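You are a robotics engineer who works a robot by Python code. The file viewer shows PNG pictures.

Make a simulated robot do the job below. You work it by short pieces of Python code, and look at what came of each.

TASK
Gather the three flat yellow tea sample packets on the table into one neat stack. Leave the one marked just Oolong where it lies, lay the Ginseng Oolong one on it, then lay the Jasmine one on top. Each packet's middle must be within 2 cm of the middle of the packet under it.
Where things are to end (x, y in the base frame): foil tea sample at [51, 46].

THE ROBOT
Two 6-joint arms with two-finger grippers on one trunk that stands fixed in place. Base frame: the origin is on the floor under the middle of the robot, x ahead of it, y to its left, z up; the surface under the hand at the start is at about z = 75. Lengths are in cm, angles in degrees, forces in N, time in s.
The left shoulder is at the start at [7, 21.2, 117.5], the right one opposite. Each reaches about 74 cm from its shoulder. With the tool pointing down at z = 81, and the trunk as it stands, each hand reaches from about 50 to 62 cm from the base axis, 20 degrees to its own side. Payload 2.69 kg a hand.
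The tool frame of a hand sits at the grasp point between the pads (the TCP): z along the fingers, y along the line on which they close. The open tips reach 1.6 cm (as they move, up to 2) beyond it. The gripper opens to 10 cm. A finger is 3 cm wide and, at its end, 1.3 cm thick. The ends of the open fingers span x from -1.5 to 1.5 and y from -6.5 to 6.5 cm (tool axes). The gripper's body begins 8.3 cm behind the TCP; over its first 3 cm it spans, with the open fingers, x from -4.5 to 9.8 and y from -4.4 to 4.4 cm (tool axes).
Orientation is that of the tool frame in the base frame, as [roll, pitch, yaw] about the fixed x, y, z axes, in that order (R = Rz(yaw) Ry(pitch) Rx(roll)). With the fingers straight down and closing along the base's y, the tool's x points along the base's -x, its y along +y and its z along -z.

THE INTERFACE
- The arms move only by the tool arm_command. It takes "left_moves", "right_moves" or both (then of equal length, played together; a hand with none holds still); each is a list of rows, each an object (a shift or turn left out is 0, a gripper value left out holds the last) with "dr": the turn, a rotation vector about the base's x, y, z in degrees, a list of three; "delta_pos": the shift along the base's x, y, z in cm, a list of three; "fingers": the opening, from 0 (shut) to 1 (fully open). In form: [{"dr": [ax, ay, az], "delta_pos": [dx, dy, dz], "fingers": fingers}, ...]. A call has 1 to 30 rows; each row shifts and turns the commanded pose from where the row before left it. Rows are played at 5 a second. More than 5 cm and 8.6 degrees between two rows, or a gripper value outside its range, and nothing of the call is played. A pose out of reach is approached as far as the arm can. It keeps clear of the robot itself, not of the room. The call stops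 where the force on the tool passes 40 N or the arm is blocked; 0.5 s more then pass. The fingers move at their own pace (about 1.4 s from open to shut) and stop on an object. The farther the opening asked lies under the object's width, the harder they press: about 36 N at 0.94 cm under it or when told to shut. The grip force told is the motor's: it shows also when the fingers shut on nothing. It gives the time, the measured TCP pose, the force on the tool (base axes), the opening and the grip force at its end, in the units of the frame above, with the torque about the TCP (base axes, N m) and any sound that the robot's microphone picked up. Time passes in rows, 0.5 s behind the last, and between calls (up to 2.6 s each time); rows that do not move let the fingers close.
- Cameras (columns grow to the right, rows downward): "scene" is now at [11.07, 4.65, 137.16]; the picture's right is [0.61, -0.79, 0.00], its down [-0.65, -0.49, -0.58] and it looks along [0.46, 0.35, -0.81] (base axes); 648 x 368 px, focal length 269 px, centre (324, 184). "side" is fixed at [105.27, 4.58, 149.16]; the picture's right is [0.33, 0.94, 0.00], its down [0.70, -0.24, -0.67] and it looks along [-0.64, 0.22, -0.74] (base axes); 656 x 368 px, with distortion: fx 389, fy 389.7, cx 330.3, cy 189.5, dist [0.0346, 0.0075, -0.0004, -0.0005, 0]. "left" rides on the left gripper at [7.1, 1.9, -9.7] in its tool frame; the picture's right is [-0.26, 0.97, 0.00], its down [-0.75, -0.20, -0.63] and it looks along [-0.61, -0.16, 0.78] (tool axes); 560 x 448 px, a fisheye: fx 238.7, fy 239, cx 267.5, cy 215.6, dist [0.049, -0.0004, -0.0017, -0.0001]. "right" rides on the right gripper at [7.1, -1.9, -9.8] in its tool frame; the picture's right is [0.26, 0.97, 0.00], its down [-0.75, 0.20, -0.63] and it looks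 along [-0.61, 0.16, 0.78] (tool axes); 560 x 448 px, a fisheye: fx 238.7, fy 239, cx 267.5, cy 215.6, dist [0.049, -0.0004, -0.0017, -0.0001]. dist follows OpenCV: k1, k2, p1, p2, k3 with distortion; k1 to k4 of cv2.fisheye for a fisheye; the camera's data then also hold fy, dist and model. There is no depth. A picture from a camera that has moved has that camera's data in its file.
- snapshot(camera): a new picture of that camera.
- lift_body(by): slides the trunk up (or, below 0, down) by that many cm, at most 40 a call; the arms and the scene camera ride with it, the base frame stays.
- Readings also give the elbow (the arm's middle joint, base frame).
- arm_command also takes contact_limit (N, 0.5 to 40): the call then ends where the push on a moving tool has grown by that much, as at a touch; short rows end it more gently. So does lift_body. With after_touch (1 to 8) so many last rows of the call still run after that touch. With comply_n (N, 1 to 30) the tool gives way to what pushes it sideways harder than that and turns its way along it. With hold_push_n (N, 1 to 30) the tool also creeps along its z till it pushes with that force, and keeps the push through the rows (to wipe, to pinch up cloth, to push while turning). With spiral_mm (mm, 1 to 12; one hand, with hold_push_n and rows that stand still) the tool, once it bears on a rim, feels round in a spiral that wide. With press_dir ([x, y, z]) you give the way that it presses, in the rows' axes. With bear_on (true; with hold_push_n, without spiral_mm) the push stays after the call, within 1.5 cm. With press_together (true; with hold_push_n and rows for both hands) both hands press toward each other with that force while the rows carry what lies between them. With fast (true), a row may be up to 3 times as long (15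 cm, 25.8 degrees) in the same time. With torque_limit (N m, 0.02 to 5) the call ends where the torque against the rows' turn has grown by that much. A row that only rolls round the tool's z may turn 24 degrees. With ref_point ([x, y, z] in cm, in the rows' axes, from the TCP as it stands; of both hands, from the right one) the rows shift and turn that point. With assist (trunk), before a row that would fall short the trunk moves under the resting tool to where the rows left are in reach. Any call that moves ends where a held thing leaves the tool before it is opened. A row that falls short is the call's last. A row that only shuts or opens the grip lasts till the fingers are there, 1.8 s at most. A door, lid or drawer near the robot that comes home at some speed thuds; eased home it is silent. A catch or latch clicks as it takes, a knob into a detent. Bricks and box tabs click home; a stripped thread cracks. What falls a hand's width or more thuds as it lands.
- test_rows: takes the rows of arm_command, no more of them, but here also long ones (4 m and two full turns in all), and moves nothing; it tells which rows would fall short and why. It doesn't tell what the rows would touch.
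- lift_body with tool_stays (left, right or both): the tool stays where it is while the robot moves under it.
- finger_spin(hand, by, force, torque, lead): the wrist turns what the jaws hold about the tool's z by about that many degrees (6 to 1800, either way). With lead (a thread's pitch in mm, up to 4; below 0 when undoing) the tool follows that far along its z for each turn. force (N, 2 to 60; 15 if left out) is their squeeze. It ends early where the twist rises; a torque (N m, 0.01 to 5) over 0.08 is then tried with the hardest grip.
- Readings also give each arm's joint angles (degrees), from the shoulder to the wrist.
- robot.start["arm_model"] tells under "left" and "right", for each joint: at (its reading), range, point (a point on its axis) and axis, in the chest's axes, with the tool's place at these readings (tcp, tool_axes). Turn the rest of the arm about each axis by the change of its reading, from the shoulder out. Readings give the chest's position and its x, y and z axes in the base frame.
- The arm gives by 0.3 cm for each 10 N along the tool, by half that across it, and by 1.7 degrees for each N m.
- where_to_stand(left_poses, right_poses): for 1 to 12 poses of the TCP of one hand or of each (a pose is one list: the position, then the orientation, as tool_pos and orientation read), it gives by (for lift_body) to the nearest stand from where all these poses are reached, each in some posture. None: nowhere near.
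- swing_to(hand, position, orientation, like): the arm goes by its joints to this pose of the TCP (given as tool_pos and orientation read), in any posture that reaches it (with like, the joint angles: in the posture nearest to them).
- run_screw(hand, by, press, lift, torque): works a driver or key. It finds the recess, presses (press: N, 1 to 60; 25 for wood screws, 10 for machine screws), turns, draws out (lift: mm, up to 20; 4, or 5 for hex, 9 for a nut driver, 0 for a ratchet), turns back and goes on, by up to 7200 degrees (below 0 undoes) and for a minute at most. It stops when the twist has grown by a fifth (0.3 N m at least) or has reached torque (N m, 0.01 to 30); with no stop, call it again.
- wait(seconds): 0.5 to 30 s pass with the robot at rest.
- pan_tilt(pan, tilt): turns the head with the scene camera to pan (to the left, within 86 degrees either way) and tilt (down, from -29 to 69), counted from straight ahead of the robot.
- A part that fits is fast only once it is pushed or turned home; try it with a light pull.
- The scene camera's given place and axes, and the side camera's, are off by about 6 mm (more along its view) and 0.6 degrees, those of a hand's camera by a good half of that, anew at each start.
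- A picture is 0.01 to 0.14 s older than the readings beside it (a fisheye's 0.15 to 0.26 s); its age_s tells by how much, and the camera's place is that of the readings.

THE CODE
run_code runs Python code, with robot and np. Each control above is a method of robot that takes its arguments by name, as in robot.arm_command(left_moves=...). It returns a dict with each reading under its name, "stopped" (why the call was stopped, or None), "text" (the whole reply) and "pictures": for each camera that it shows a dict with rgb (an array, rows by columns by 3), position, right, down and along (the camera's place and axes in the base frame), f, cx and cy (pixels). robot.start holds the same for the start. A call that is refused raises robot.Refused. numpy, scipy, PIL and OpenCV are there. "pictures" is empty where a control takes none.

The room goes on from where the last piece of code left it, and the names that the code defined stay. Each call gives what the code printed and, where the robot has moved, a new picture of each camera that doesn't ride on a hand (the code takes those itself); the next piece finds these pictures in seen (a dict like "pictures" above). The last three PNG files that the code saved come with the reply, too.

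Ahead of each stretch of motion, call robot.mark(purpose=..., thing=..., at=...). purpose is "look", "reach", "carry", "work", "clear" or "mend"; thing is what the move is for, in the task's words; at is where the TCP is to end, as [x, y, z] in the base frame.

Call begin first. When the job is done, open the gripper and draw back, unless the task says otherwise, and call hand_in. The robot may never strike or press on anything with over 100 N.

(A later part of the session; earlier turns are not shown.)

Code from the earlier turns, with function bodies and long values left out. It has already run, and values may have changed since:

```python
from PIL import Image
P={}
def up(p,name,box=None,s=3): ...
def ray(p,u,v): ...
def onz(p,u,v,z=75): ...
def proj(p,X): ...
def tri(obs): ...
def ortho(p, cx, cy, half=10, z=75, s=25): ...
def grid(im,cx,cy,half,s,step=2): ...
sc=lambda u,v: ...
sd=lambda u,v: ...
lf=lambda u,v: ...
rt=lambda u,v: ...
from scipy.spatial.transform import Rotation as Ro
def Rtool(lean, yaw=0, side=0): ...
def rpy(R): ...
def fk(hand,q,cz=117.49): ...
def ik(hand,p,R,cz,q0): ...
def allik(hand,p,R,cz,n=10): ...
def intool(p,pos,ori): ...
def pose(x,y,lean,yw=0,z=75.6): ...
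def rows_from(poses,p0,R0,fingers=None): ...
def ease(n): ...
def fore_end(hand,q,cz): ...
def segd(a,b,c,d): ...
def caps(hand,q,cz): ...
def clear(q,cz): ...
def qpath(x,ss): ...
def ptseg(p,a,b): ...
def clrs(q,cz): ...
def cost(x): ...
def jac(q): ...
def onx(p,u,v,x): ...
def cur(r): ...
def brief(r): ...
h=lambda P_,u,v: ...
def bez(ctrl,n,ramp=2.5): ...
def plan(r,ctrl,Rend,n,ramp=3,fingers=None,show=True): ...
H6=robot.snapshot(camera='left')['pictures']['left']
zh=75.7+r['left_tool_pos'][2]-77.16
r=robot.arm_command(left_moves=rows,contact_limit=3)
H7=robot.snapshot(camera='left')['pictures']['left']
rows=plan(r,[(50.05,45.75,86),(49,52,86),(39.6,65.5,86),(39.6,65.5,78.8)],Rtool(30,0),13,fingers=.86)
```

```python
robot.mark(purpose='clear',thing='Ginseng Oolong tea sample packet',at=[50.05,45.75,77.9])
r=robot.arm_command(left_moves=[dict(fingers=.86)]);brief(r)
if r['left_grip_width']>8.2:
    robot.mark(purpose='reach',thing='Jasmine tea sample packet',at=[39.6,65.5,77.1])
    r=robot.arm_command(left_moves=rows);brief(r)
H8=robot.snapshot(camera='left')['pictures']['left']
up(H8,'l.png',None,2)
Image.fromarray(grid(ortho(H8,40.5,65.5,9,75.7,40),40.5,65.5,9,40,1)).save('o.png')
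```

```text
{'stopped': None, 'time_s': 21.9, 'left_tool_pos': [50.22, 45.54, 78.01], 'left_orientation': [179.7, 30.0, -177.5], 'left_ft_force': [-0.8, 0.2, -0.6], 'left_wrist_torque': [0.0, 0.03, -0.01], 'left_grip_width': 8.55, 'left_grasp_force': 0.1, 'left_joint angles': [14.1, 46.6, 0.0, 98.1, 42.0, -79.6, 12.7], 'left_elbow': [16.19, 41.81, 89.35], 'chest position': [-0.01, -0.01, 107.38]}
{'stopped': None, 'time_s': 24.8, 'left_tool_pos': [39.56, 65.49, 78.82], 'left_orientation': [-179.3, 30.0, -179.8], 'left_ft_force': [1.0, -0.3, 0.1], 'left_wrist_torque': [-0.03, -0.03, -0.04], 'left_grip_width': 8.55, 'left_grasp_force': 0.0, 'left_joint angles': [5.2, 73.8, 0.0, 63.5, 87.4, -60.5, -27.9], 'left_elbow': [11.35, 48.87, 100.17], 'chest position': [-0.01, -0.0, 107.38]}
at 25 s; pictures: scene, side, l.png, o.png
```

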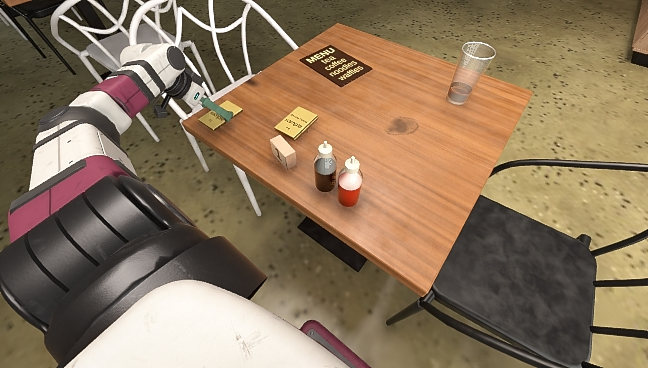

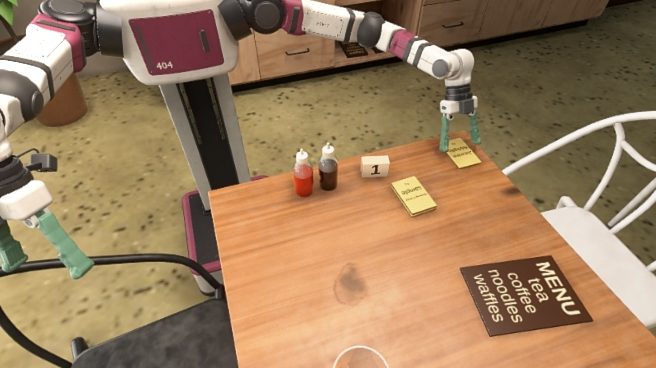

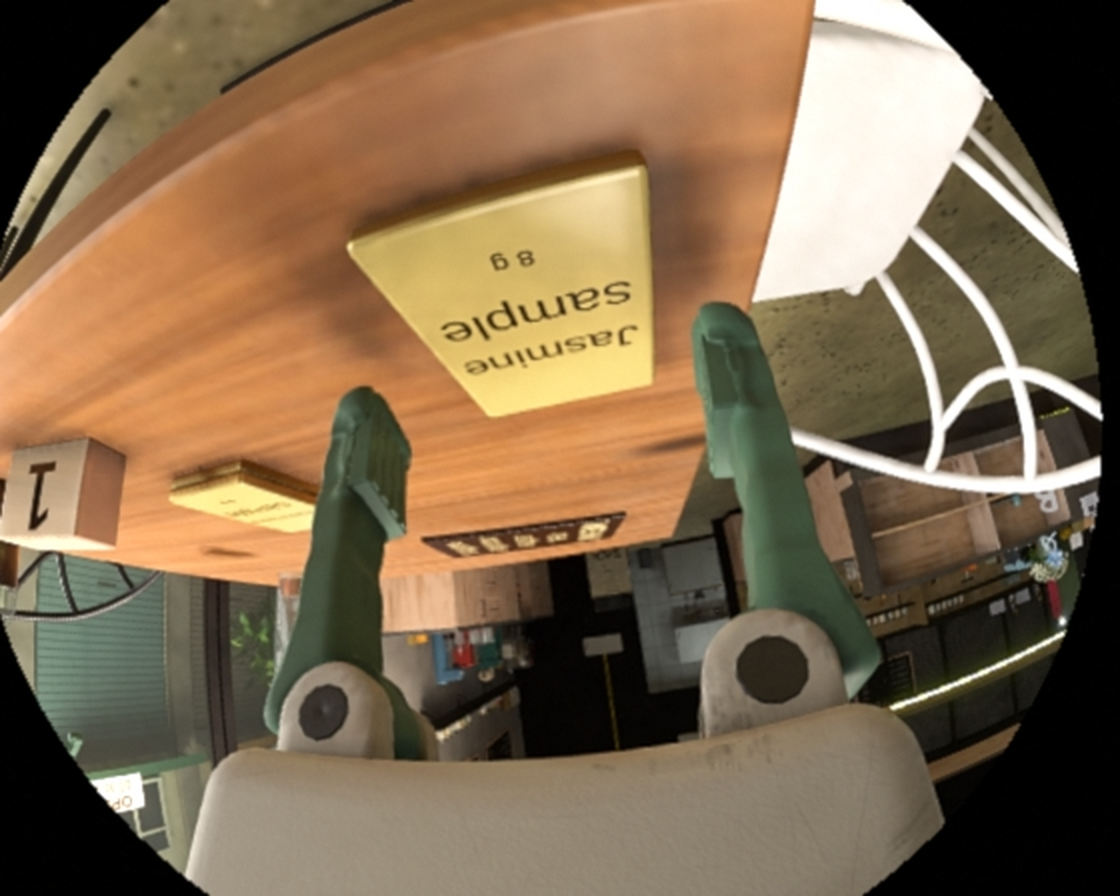

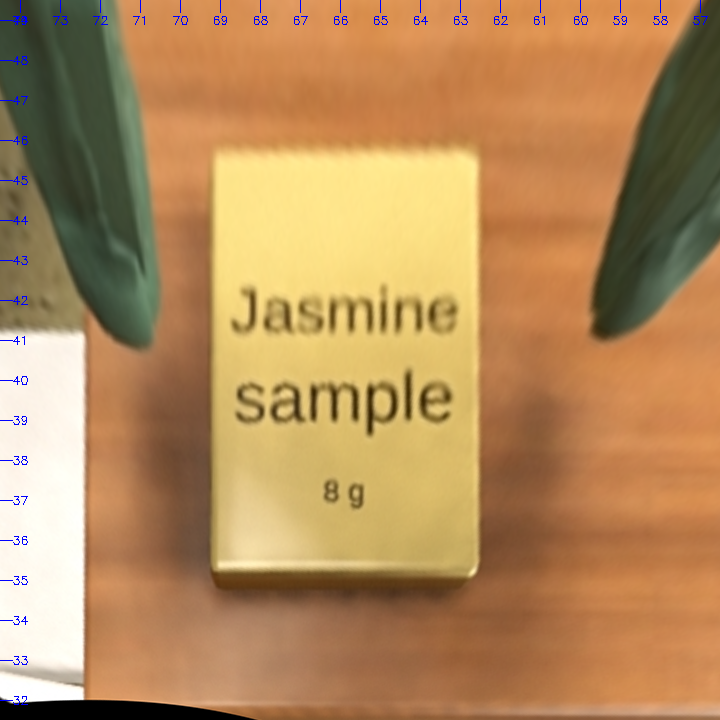

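```python
p,R=cur(r);rv=Ro.from_matrix(Rtool(30,0)@R.T).as_rotvec(degrees=True)*.8;print(rv)
rows=[dict(delta_pos=[0,.1,-.55],dr=[float(v) for v in rv/2])]*2+[dict(delta_pos=[0,0,-.2])]*7
r=robot.arm_command(left_moves=rows,contact_limit=3.5);brief(r)
H9=robot.snapshot(camera='left')['pictures']['left']
up(H9,'l.png',(120,80,420,290),4)
```

```text
[0.48 0.   0.12]
{'stopped': "stopped in row 8 (left hand): the force on the tool changed by as much as was asked; the commanded pose now lies on the row's line, as far along as the tool got", 'time_s': 26.9, 'left_tool_pos': [39.63, 65.59, 77.05], 'left_orientation': [179.8, 30.1, 179.8], 'left_ft_force': [-0.8, 0.3, 0.2], 'left_wrist_torque': [-0.04, 0.02, -0.02], 'left_grip_width': 8.55, 'left_grasp_force': 0.3, 'left_joint angles': [6.0, 71.2, 0.0, 61.6, 85.0, -59.6, -29.5], 'left_elbow': [11.56, 48.39, 98.47], 'chest position': [-0.03, -0.03, 107.37]}
at 27 s; pictures: scene, side, l.png
```

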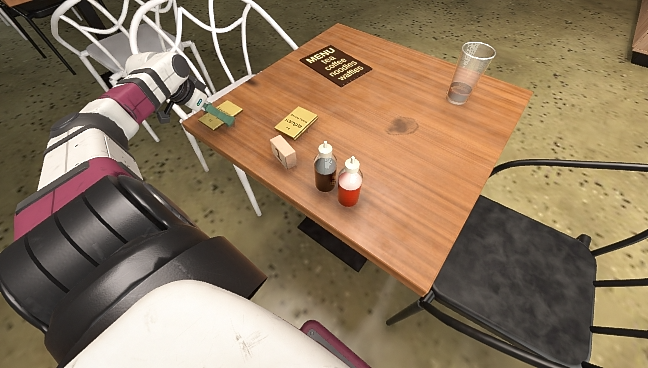

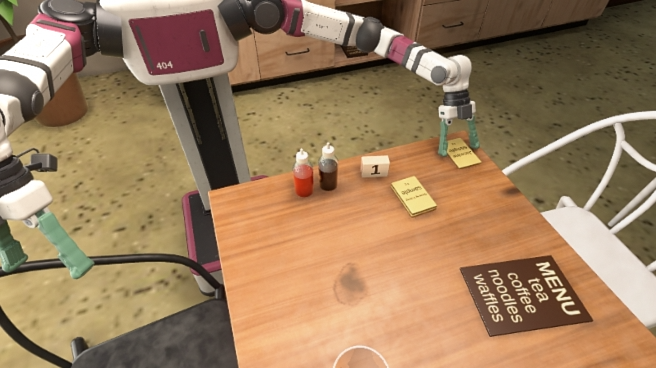

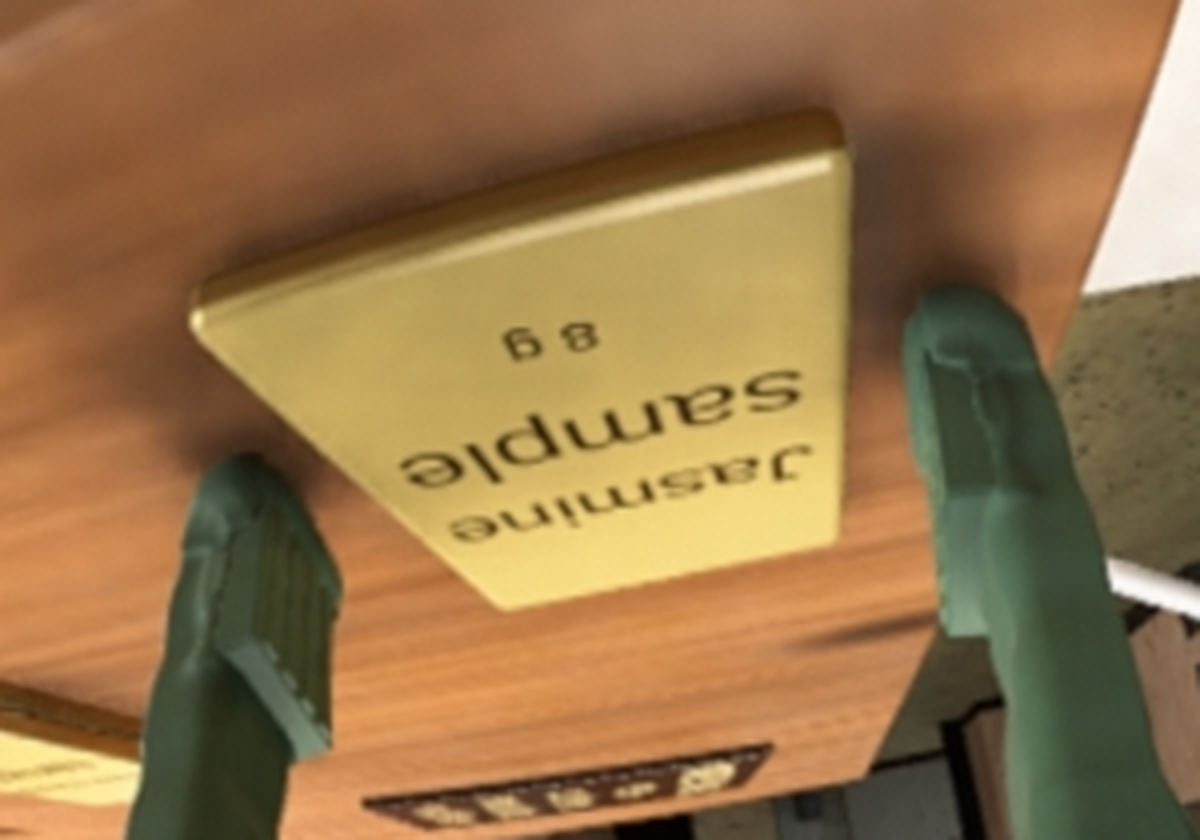

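```python
r=robot.arm_command(left_moves=[dict(fingers=.62),dict(fingers=.62)]);brief(r)
H10=robot.snapshot(camera='left')['pictures']['left']
up(H10,'l.png',(120,80,420,290),4)
p,R=cur(r)
rows=plan(r,[(p[0],p[1],86),(48,55,86),(50.1,45.6,87),(50.1,45.6,80.8)],Rtool(30,2.5),14)
print(robot.test_rows(left_moves=rows+[dict(delta_pos=[0,0,-2.5])])['text'])
```

```text
{'stopped': None, 'time_s': 28.6, 'left_tool_pos': [39.75, 65.63, 77.2], 'left_orientation': [180.0, 30.0, -179.6], 'left_ft_force': [-0.1, -0.3, 2.3], 'left_wrist_torque': [-0.03, 0.03, 0.01], 'left_grip_width': 6.99, 'left_grasp_force': 21.8, 'left_joint angles': [5.9, 71.3, 0.0, 62.1, 84.8, -59.4, -28.5], 'left_elbow': [11.61, 48.57, 98.57], 'chest position': [-0.03, -0.05, 107.38]}
[39.8 65.6 78. ] [  5.  73.   0.  63.  86. -60. -27.] 0.0 elb [11. 49. 99.] clr 26.0
[40.  65.3 79.6] [  4.  75.   0.  67.  87. -60. -24.] 0.0 elb [ 11.  49. 100.] clr 26.5
[40.8 64.2 81.6] [  2.  78.   0.  72.  87. -60. -19.] 0.0 elb [ 10.  49. 101.] clr 27.0
[41.8 62.6 83.1] [  2.  79.   0.  77.  85. -60. -13.] 0.0 elb [ 10.  49. 102.] clr 26.1
[43.  60.8 84.1] [  2.  80.   0.  82.  83. -61.  -6.] 0.0 elb [ 10.  50. 102.] clr 24.6
[44.2 58.8 84.8] [  4.  79.   0.  87.  79. -63.  -1.] 0.0 elb [ 11.  49. 102.] clr 22.8
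[45.4 56.7 85.2] [  5.  77.   0.  91.  75. -65.   4.] 0.0 elb [ 11.  49. 101.] clr 21.0
[46.5 54.6 85.4] [  8.  74.   0.  95.  70. -69.   9.] 0.0 elb [ 12.  49. 100.] clr 19.2
[47.5 52.4 85.4] [ 10.  70.   0.  98.  66. -73.  12.] 0.0 elb [13. 48. 98.] clr 17.3
[48.5 50.2 85.2] [ 13.  66.   0. 100.  61. -77.  15.] 0.0 elb [14. 47. 97.] clr 15.2
[49.3 48.1 84.5] [ 15.  61.   0. 102.  56. -81.  17.] 0.0 elb [15. 46. 95.] clr 13.0
[49.9 46.3 83.1] [ 16.  55.   0. 103.  50. -83.  17.] 0.0 elb [16. 44. 92.] clr 10.7
[50.1 45.7 81.6] [ 15.  52.   0. 102.  47. -83.  16.] 0.0 elb [16. 43. 91.] clr 9.2
[50.1 45.6 80.8] [ 15.  51.   0. 102.  46. -83.  16.] 0.0 elb [16. 43. 91.] clr 8.6
max step 2.417088419101353
every row is in reach
at 29 s; pictures: scene, side, l.png
```

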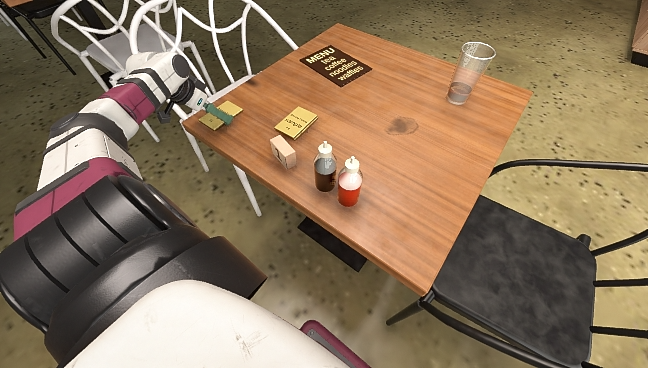

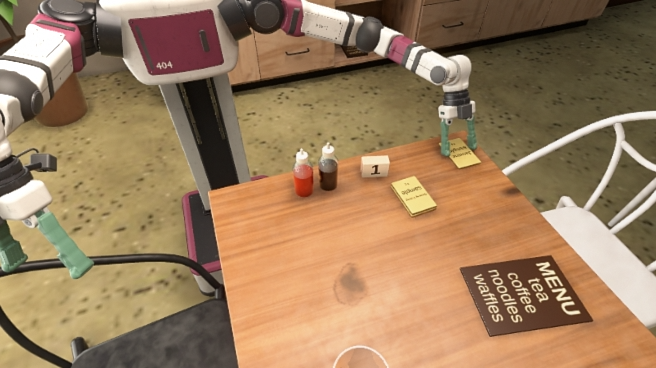

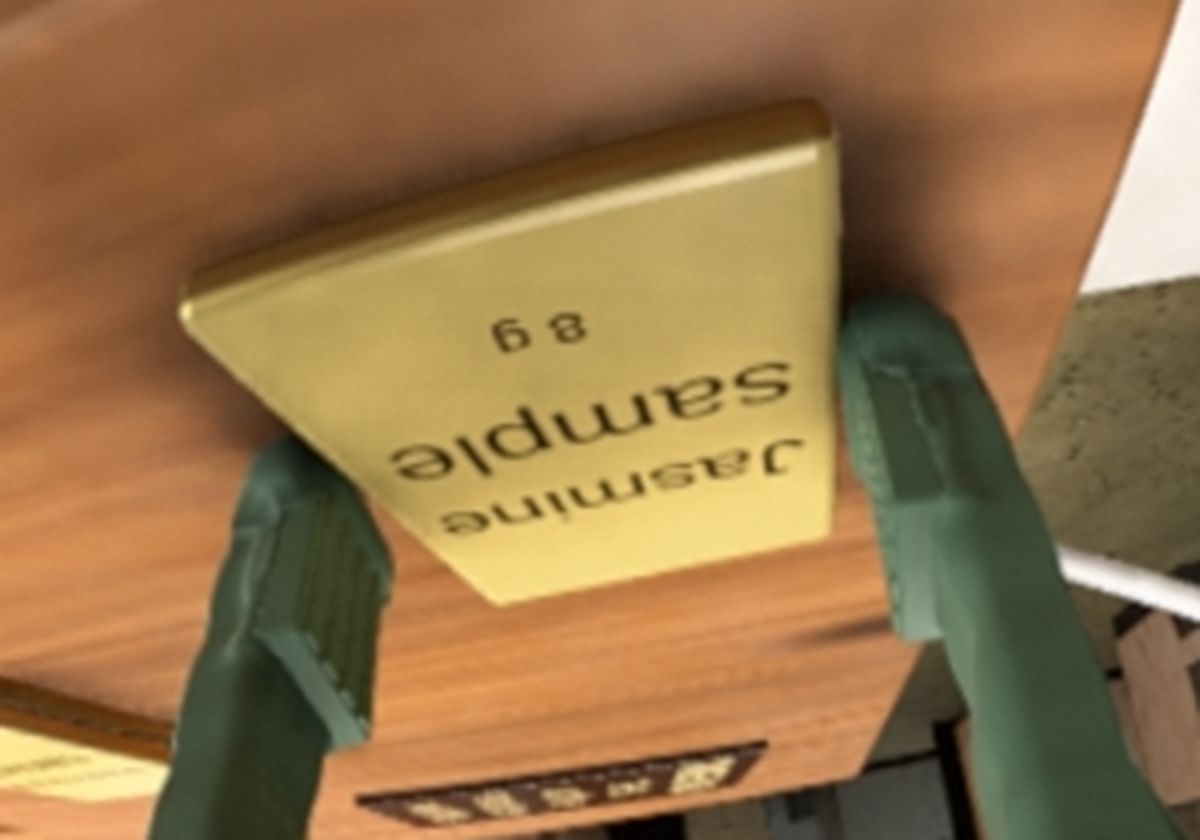

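```python
robot.mark(purpose='carry',thing='Jasmine tea sample packet',at=[50.1,45.6,78.5])
r=robot.arm_command(left_moves=rows);brief(r)
H11=robot.snapshot(camera='left')['pictures']['left']
up(H11,'l.png',(100,40,420,290),4)
zh=75.8+r['left_tool_pos'][2]-77.16
Image.fromarray(np.hstack([grid(ortho(H11,49,45,11,z,35),49,45,11,35,1) for z in (76.4,zh)])).save('o.png')
```

```text
{'stopped': None, 'time_s': 31.8, 'left_tool_pos': [49.84, 45.7, 80.78], 'left_orientation': [179.5, 29.9, -178.0], 'left_ft_force': [-0.9, -0.2, -0.8], 'left_wrist_torque': [-0.03, 0.02, -0.02], 'left_grip_width': 6.99, 'left_grasp_force': 22.1, 'left_joint angles': [14.6, 50.6, 0.0, 101.7, 45.7, -82.4, 15.3], 'left_elbow': [16.2, 43.06, 90.74], 'chest position': [-0.01, -0.0, 107.38]}
at 32 s; pictures: scene, side, l.png, o.png
```

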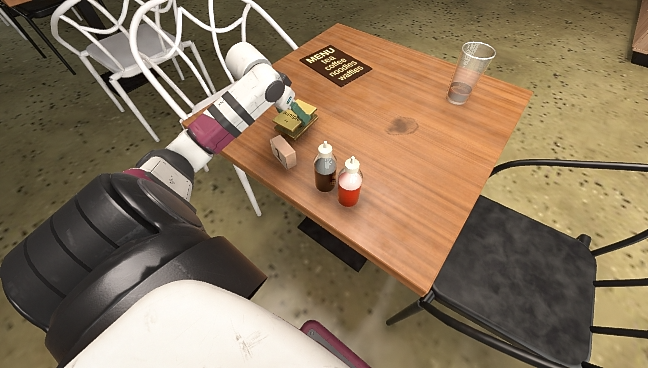

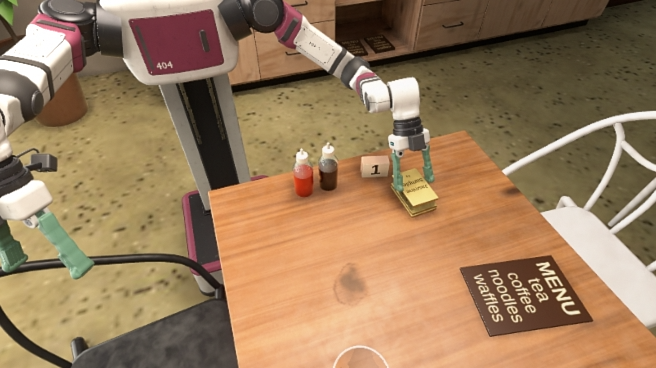

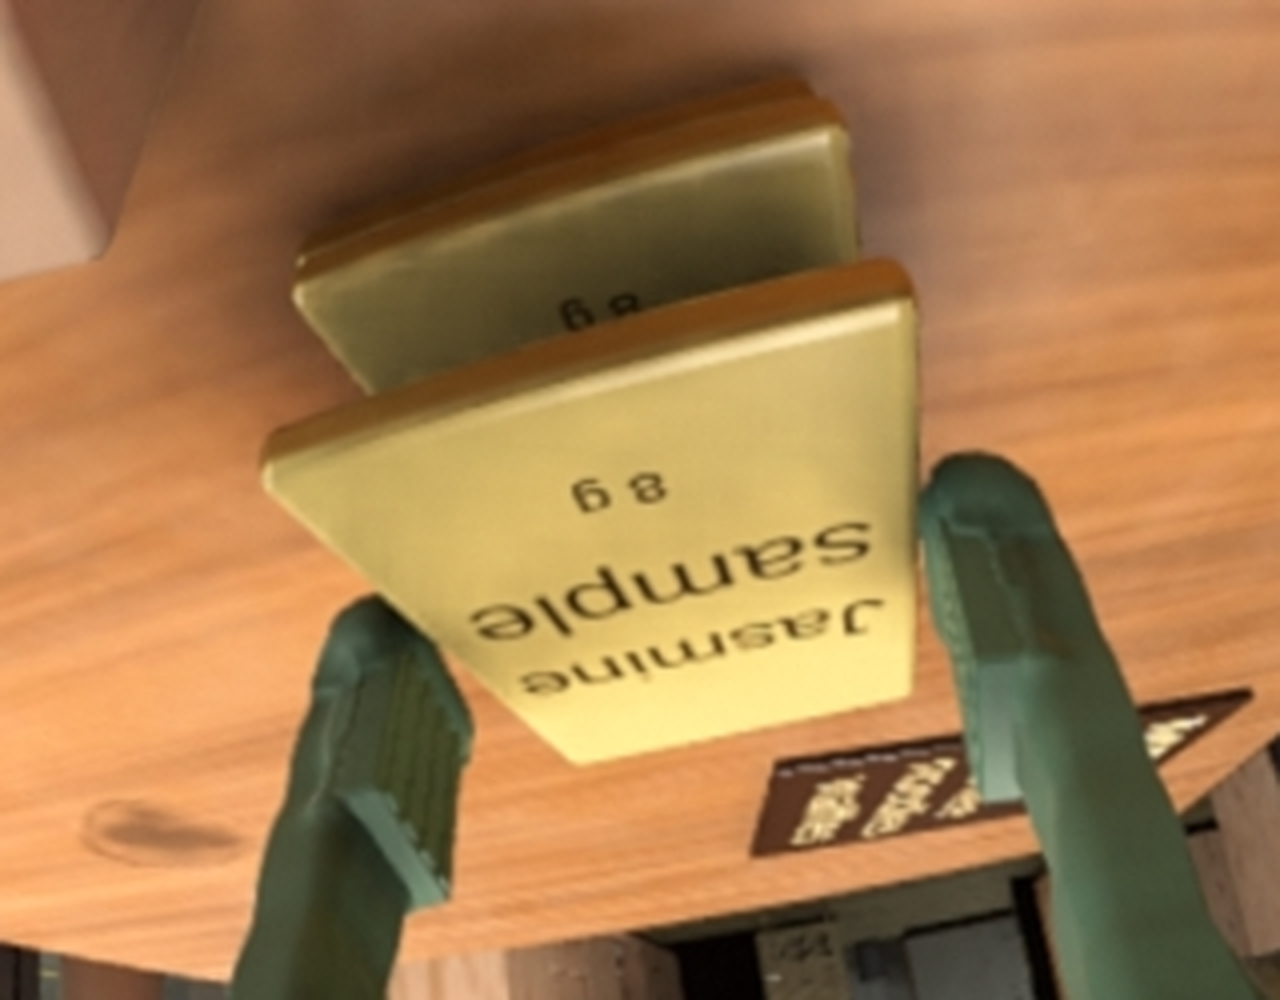

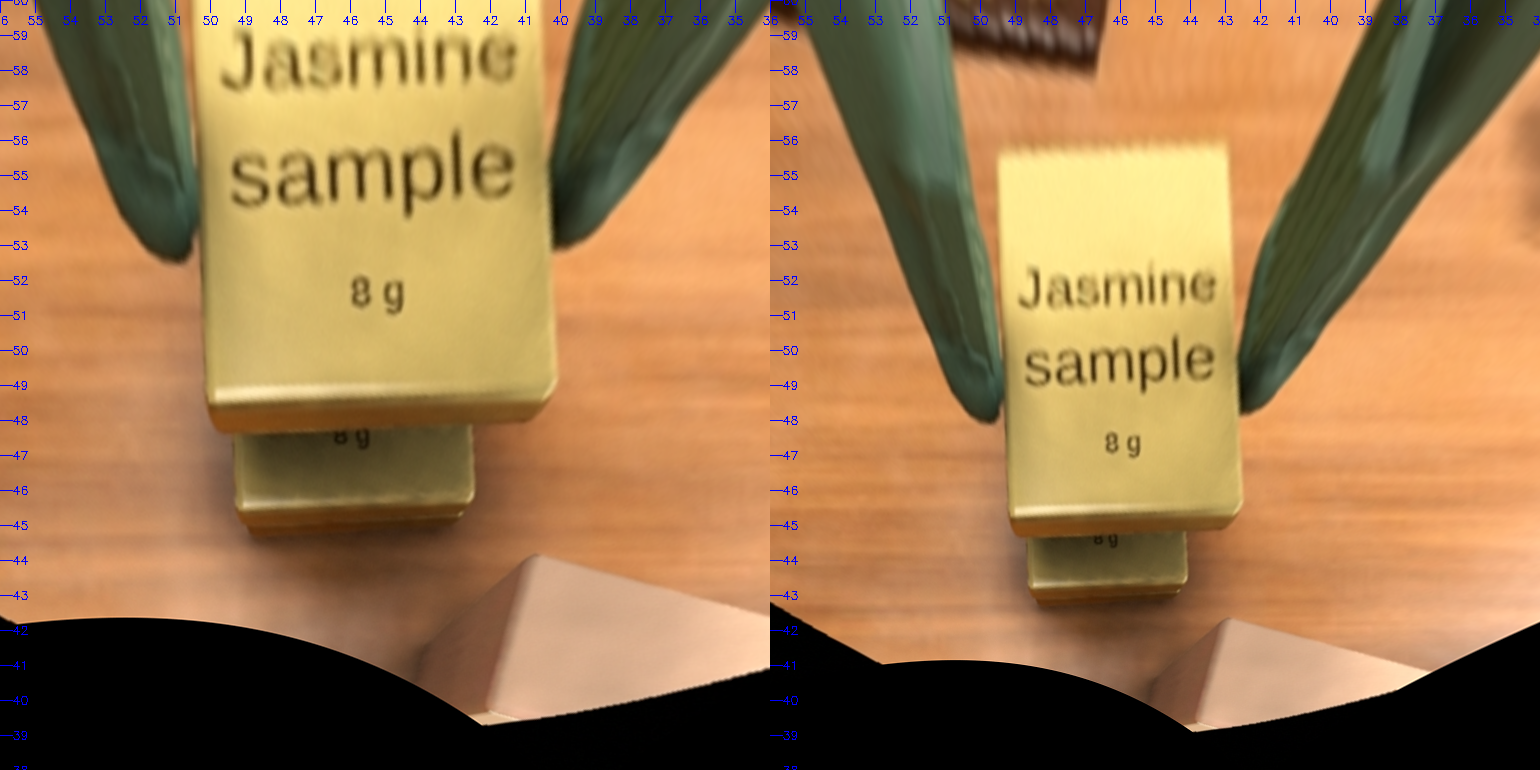

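```python
p,R=cur(r);rv=Ro.from_matrix(Rtool(30,2.5)@R.T).as_rotvec(degrees=True)*.8
rows=[dict(delta_pos=[.15,-.06,-.85],dr=[float(v) for v in rv/2])]*2+[dict(delta_pos=[0,0,-.2])]*7
r=robot.arm_command(left_moves=rows,contact_limit=3);brief(r)
H12=robot.snapshot(camera='left')['pictures']['left']
up(H12,'l.png',(100,60,420,290),4)
p,R=cur(r)
rows=plan(r,[(p[0],p[1],86),(47,49,92)],R,7,ramp=2,fingers=1.0)
print(robot.test_rows(left_moves=rows)['text'])
```

```text
{'stopped': "stopped in row 5 (left hand): the force on the tool changed by as much as was asked; the commanded pose now lies on the row's line, as far along as the tool got", 'time_s': 33.7, 'left_tool_pos': [50.35, 45.49, 78.76], 'left_orientation': [-179.9, 30.1, -177.8], 'left_ft_force': [-0.2, 0.3, 1.2], 'left_wrist_torque': [0.03, -0.02, 0.01], 'left_grip_width': 6.99, 'left_grasp_force': 21.3, 'left_joint angles': [14.6, 47.6, 0.0, 99.0, 43.4, -80.4, 13.0], 'left_elbow': [16.58, 41.92, 89.58], 'chest position': [-0.02, -0.03, 107.38]}
[50.3 45.5 80. ] [ 15.  49.   0. 100.  45. -82.  14.] 0.0 elb [17. 43. 90.] clr 8.1
[50.1 45.7 82.3] [ 16.  53.   0. 103.  48. -84.  17.] 0.0 elb [17. 44. 92.] clr 9.8
[49.7 46.1 84.7] [ 16.  58.   0. 105.  53. -84.  19.] 0.0 elb [16. 45. 94.] clr 11.7
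[49.2 46.7 86.9] [ 16.  63.   0. 106.  58. -84.  21.] 0.0 elb [16. 46. 96.] clr 13.1
[48.4 47.5 89. ] [ 15.  69.   0. 108.  63. -82.  23.] 0.0 elb [15. 48. 99.] clr 13.5
[47.5 48.5 91.1] [ 13.  77.   0. 108.  69. -78.  24.] 0.0 elb [ 13.  49. 102.] clr 14.2
[47. 49. 92.] [ 11.  81.   0. 108.  73. -75.  24.] 0.0 elb [ 13.  49. 104.] clr 14.7
max step 2.397175218049452
every row is in reach
at 34 s; pictures: scene, side, l.png
```

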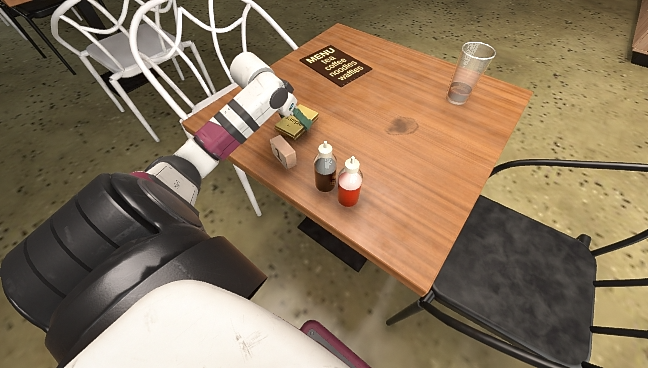

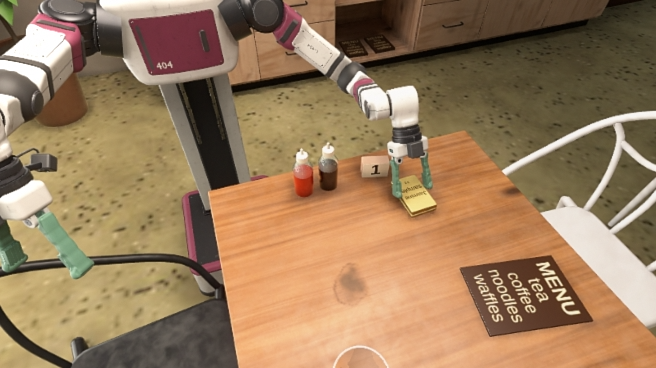

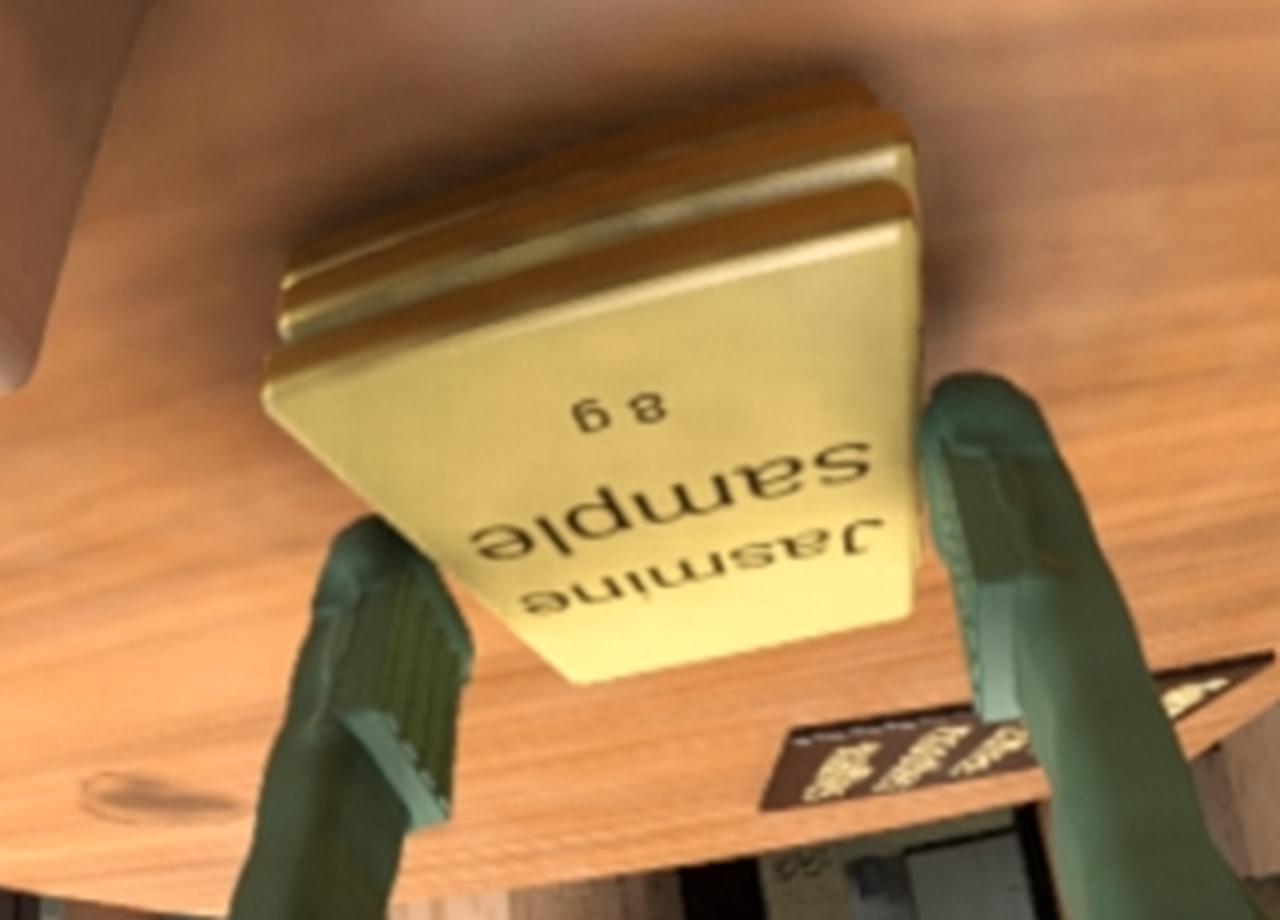

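```python
robot.mark(purpose='clear',thing='Jasmine tea sample packet',at=[47,49,92])
r=robot.arm_command(left_moves=[dict(fingers=.86)]+rows);print(r['text'])
H13=robot.snapshot(camera='left')['pictures']['left']
S2=robot.snapshot(camera='side')['pictures']['side']
up(H13,'l.png',None,2)
Image.fromarray(np.hstack([grid(ortho(a,51,45.6,9,z,30),51,45.6,9,30,1) for a,z in ((P['side'],75.75),(S2,77.3),(H13,77.3))])).save('o.png')
a=np.hstack([P['side']['rgb'][130:230,280:490],S2['rgb'][130:230,280:490]])
Image.fromarray(a).resize((a.shape[1]*4,a.shape[0]*4),Image.LANCZOS).save('b.png')
```

```text
time_s: 36.2
left_tool_pos: [47.04, 48.93, 91.85]
left_orientation: [-179.9, 30.0, -177.4]
left_ft_force: [-0.4, -0.8, 0.8]
left_wrist_torque: [-0.03, -0.01, -0.03]
left_grip_width: 9.95
left_grasp_force: 0.0
left_joint angles: [11.2, 80.2, 0.0, 108.4, 72.1, -75.6, 24.6]
left_elbow: [12.7, 49.26, 103.49]
right_tool_pos: [64.89, -22.64, 102.34]
right_orientation: [169.7, 15.2, 146.2]
right_ft_force: [-1.6, -0.3, 0.3]
right_wrist_torque: [-0.01, 0.02, 0.02]
right_grip_width: 10.01
right_grasp_force: 0.1
right_joint angles: [85.1, 30.0, 0.0, 34.8, -158.0, 103.8, -149.0]
right_elbow: [37.18, -26.81, 111.86]
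left joints allow a turn about the tool's z of: [190.0, -140.0]
trunk travel left (down, up): [-63.3, 30.7]
chest position: [-0.0, -0.01, 107.38]
chest axes: [[1.0, 0.0001, -0.0003], [-0.0001, 1.0, -0.0001], [0.0003, 0.0001, 1.0]]
head pan, tilt: [37.4, 54.4]
at 36 s; pictures: scene, side, l.png, o.png, b.png
```

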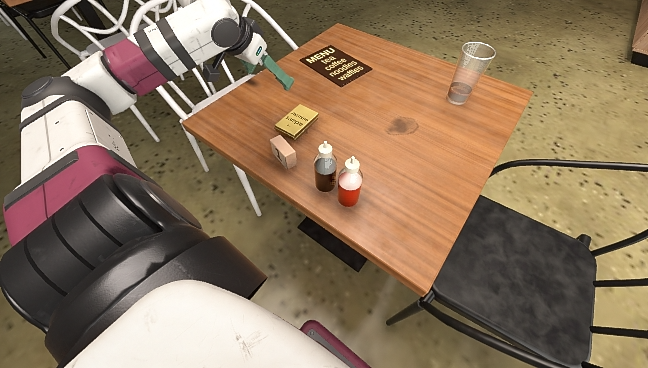

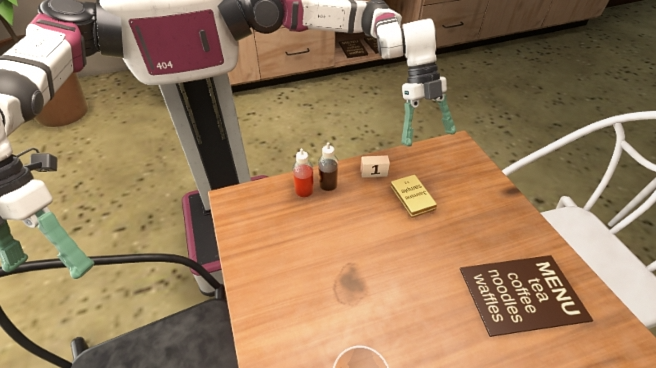

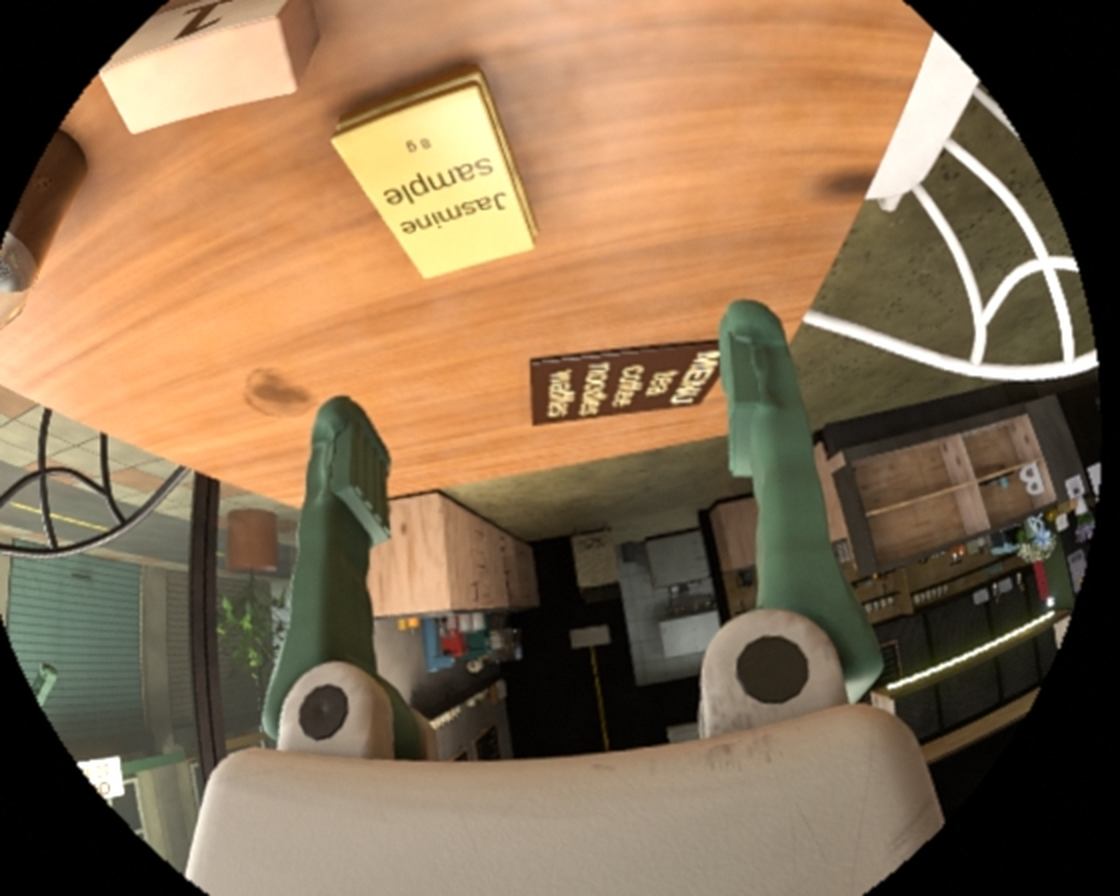

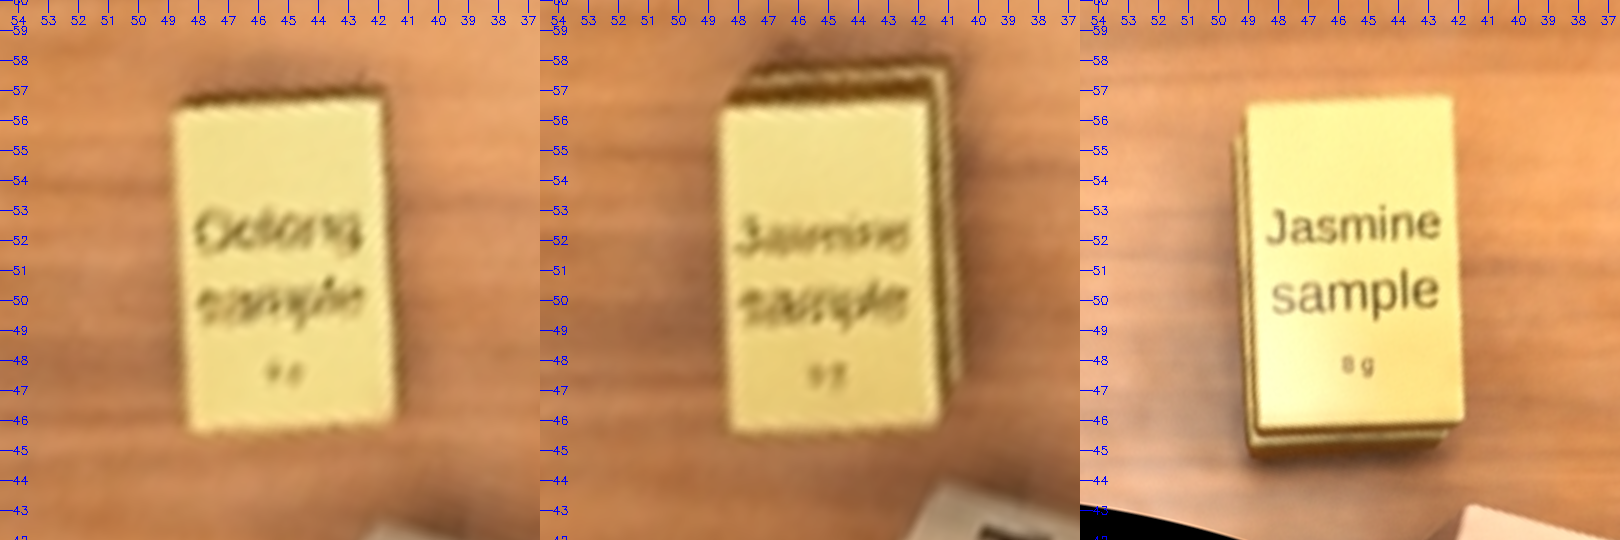

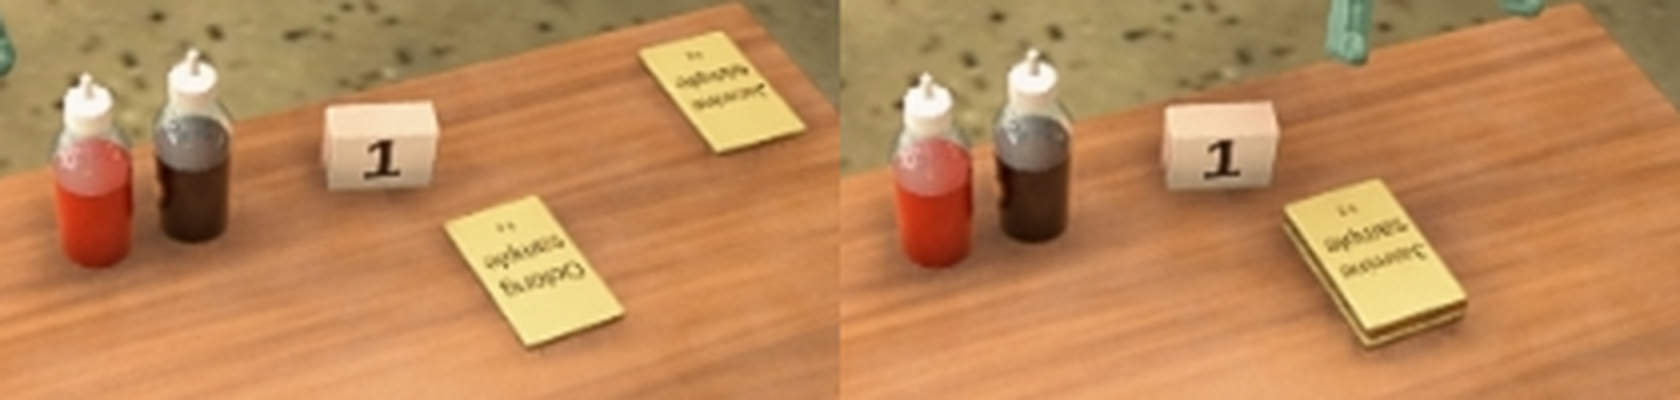

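Request:
hand_in()

```text
Handed in.
```

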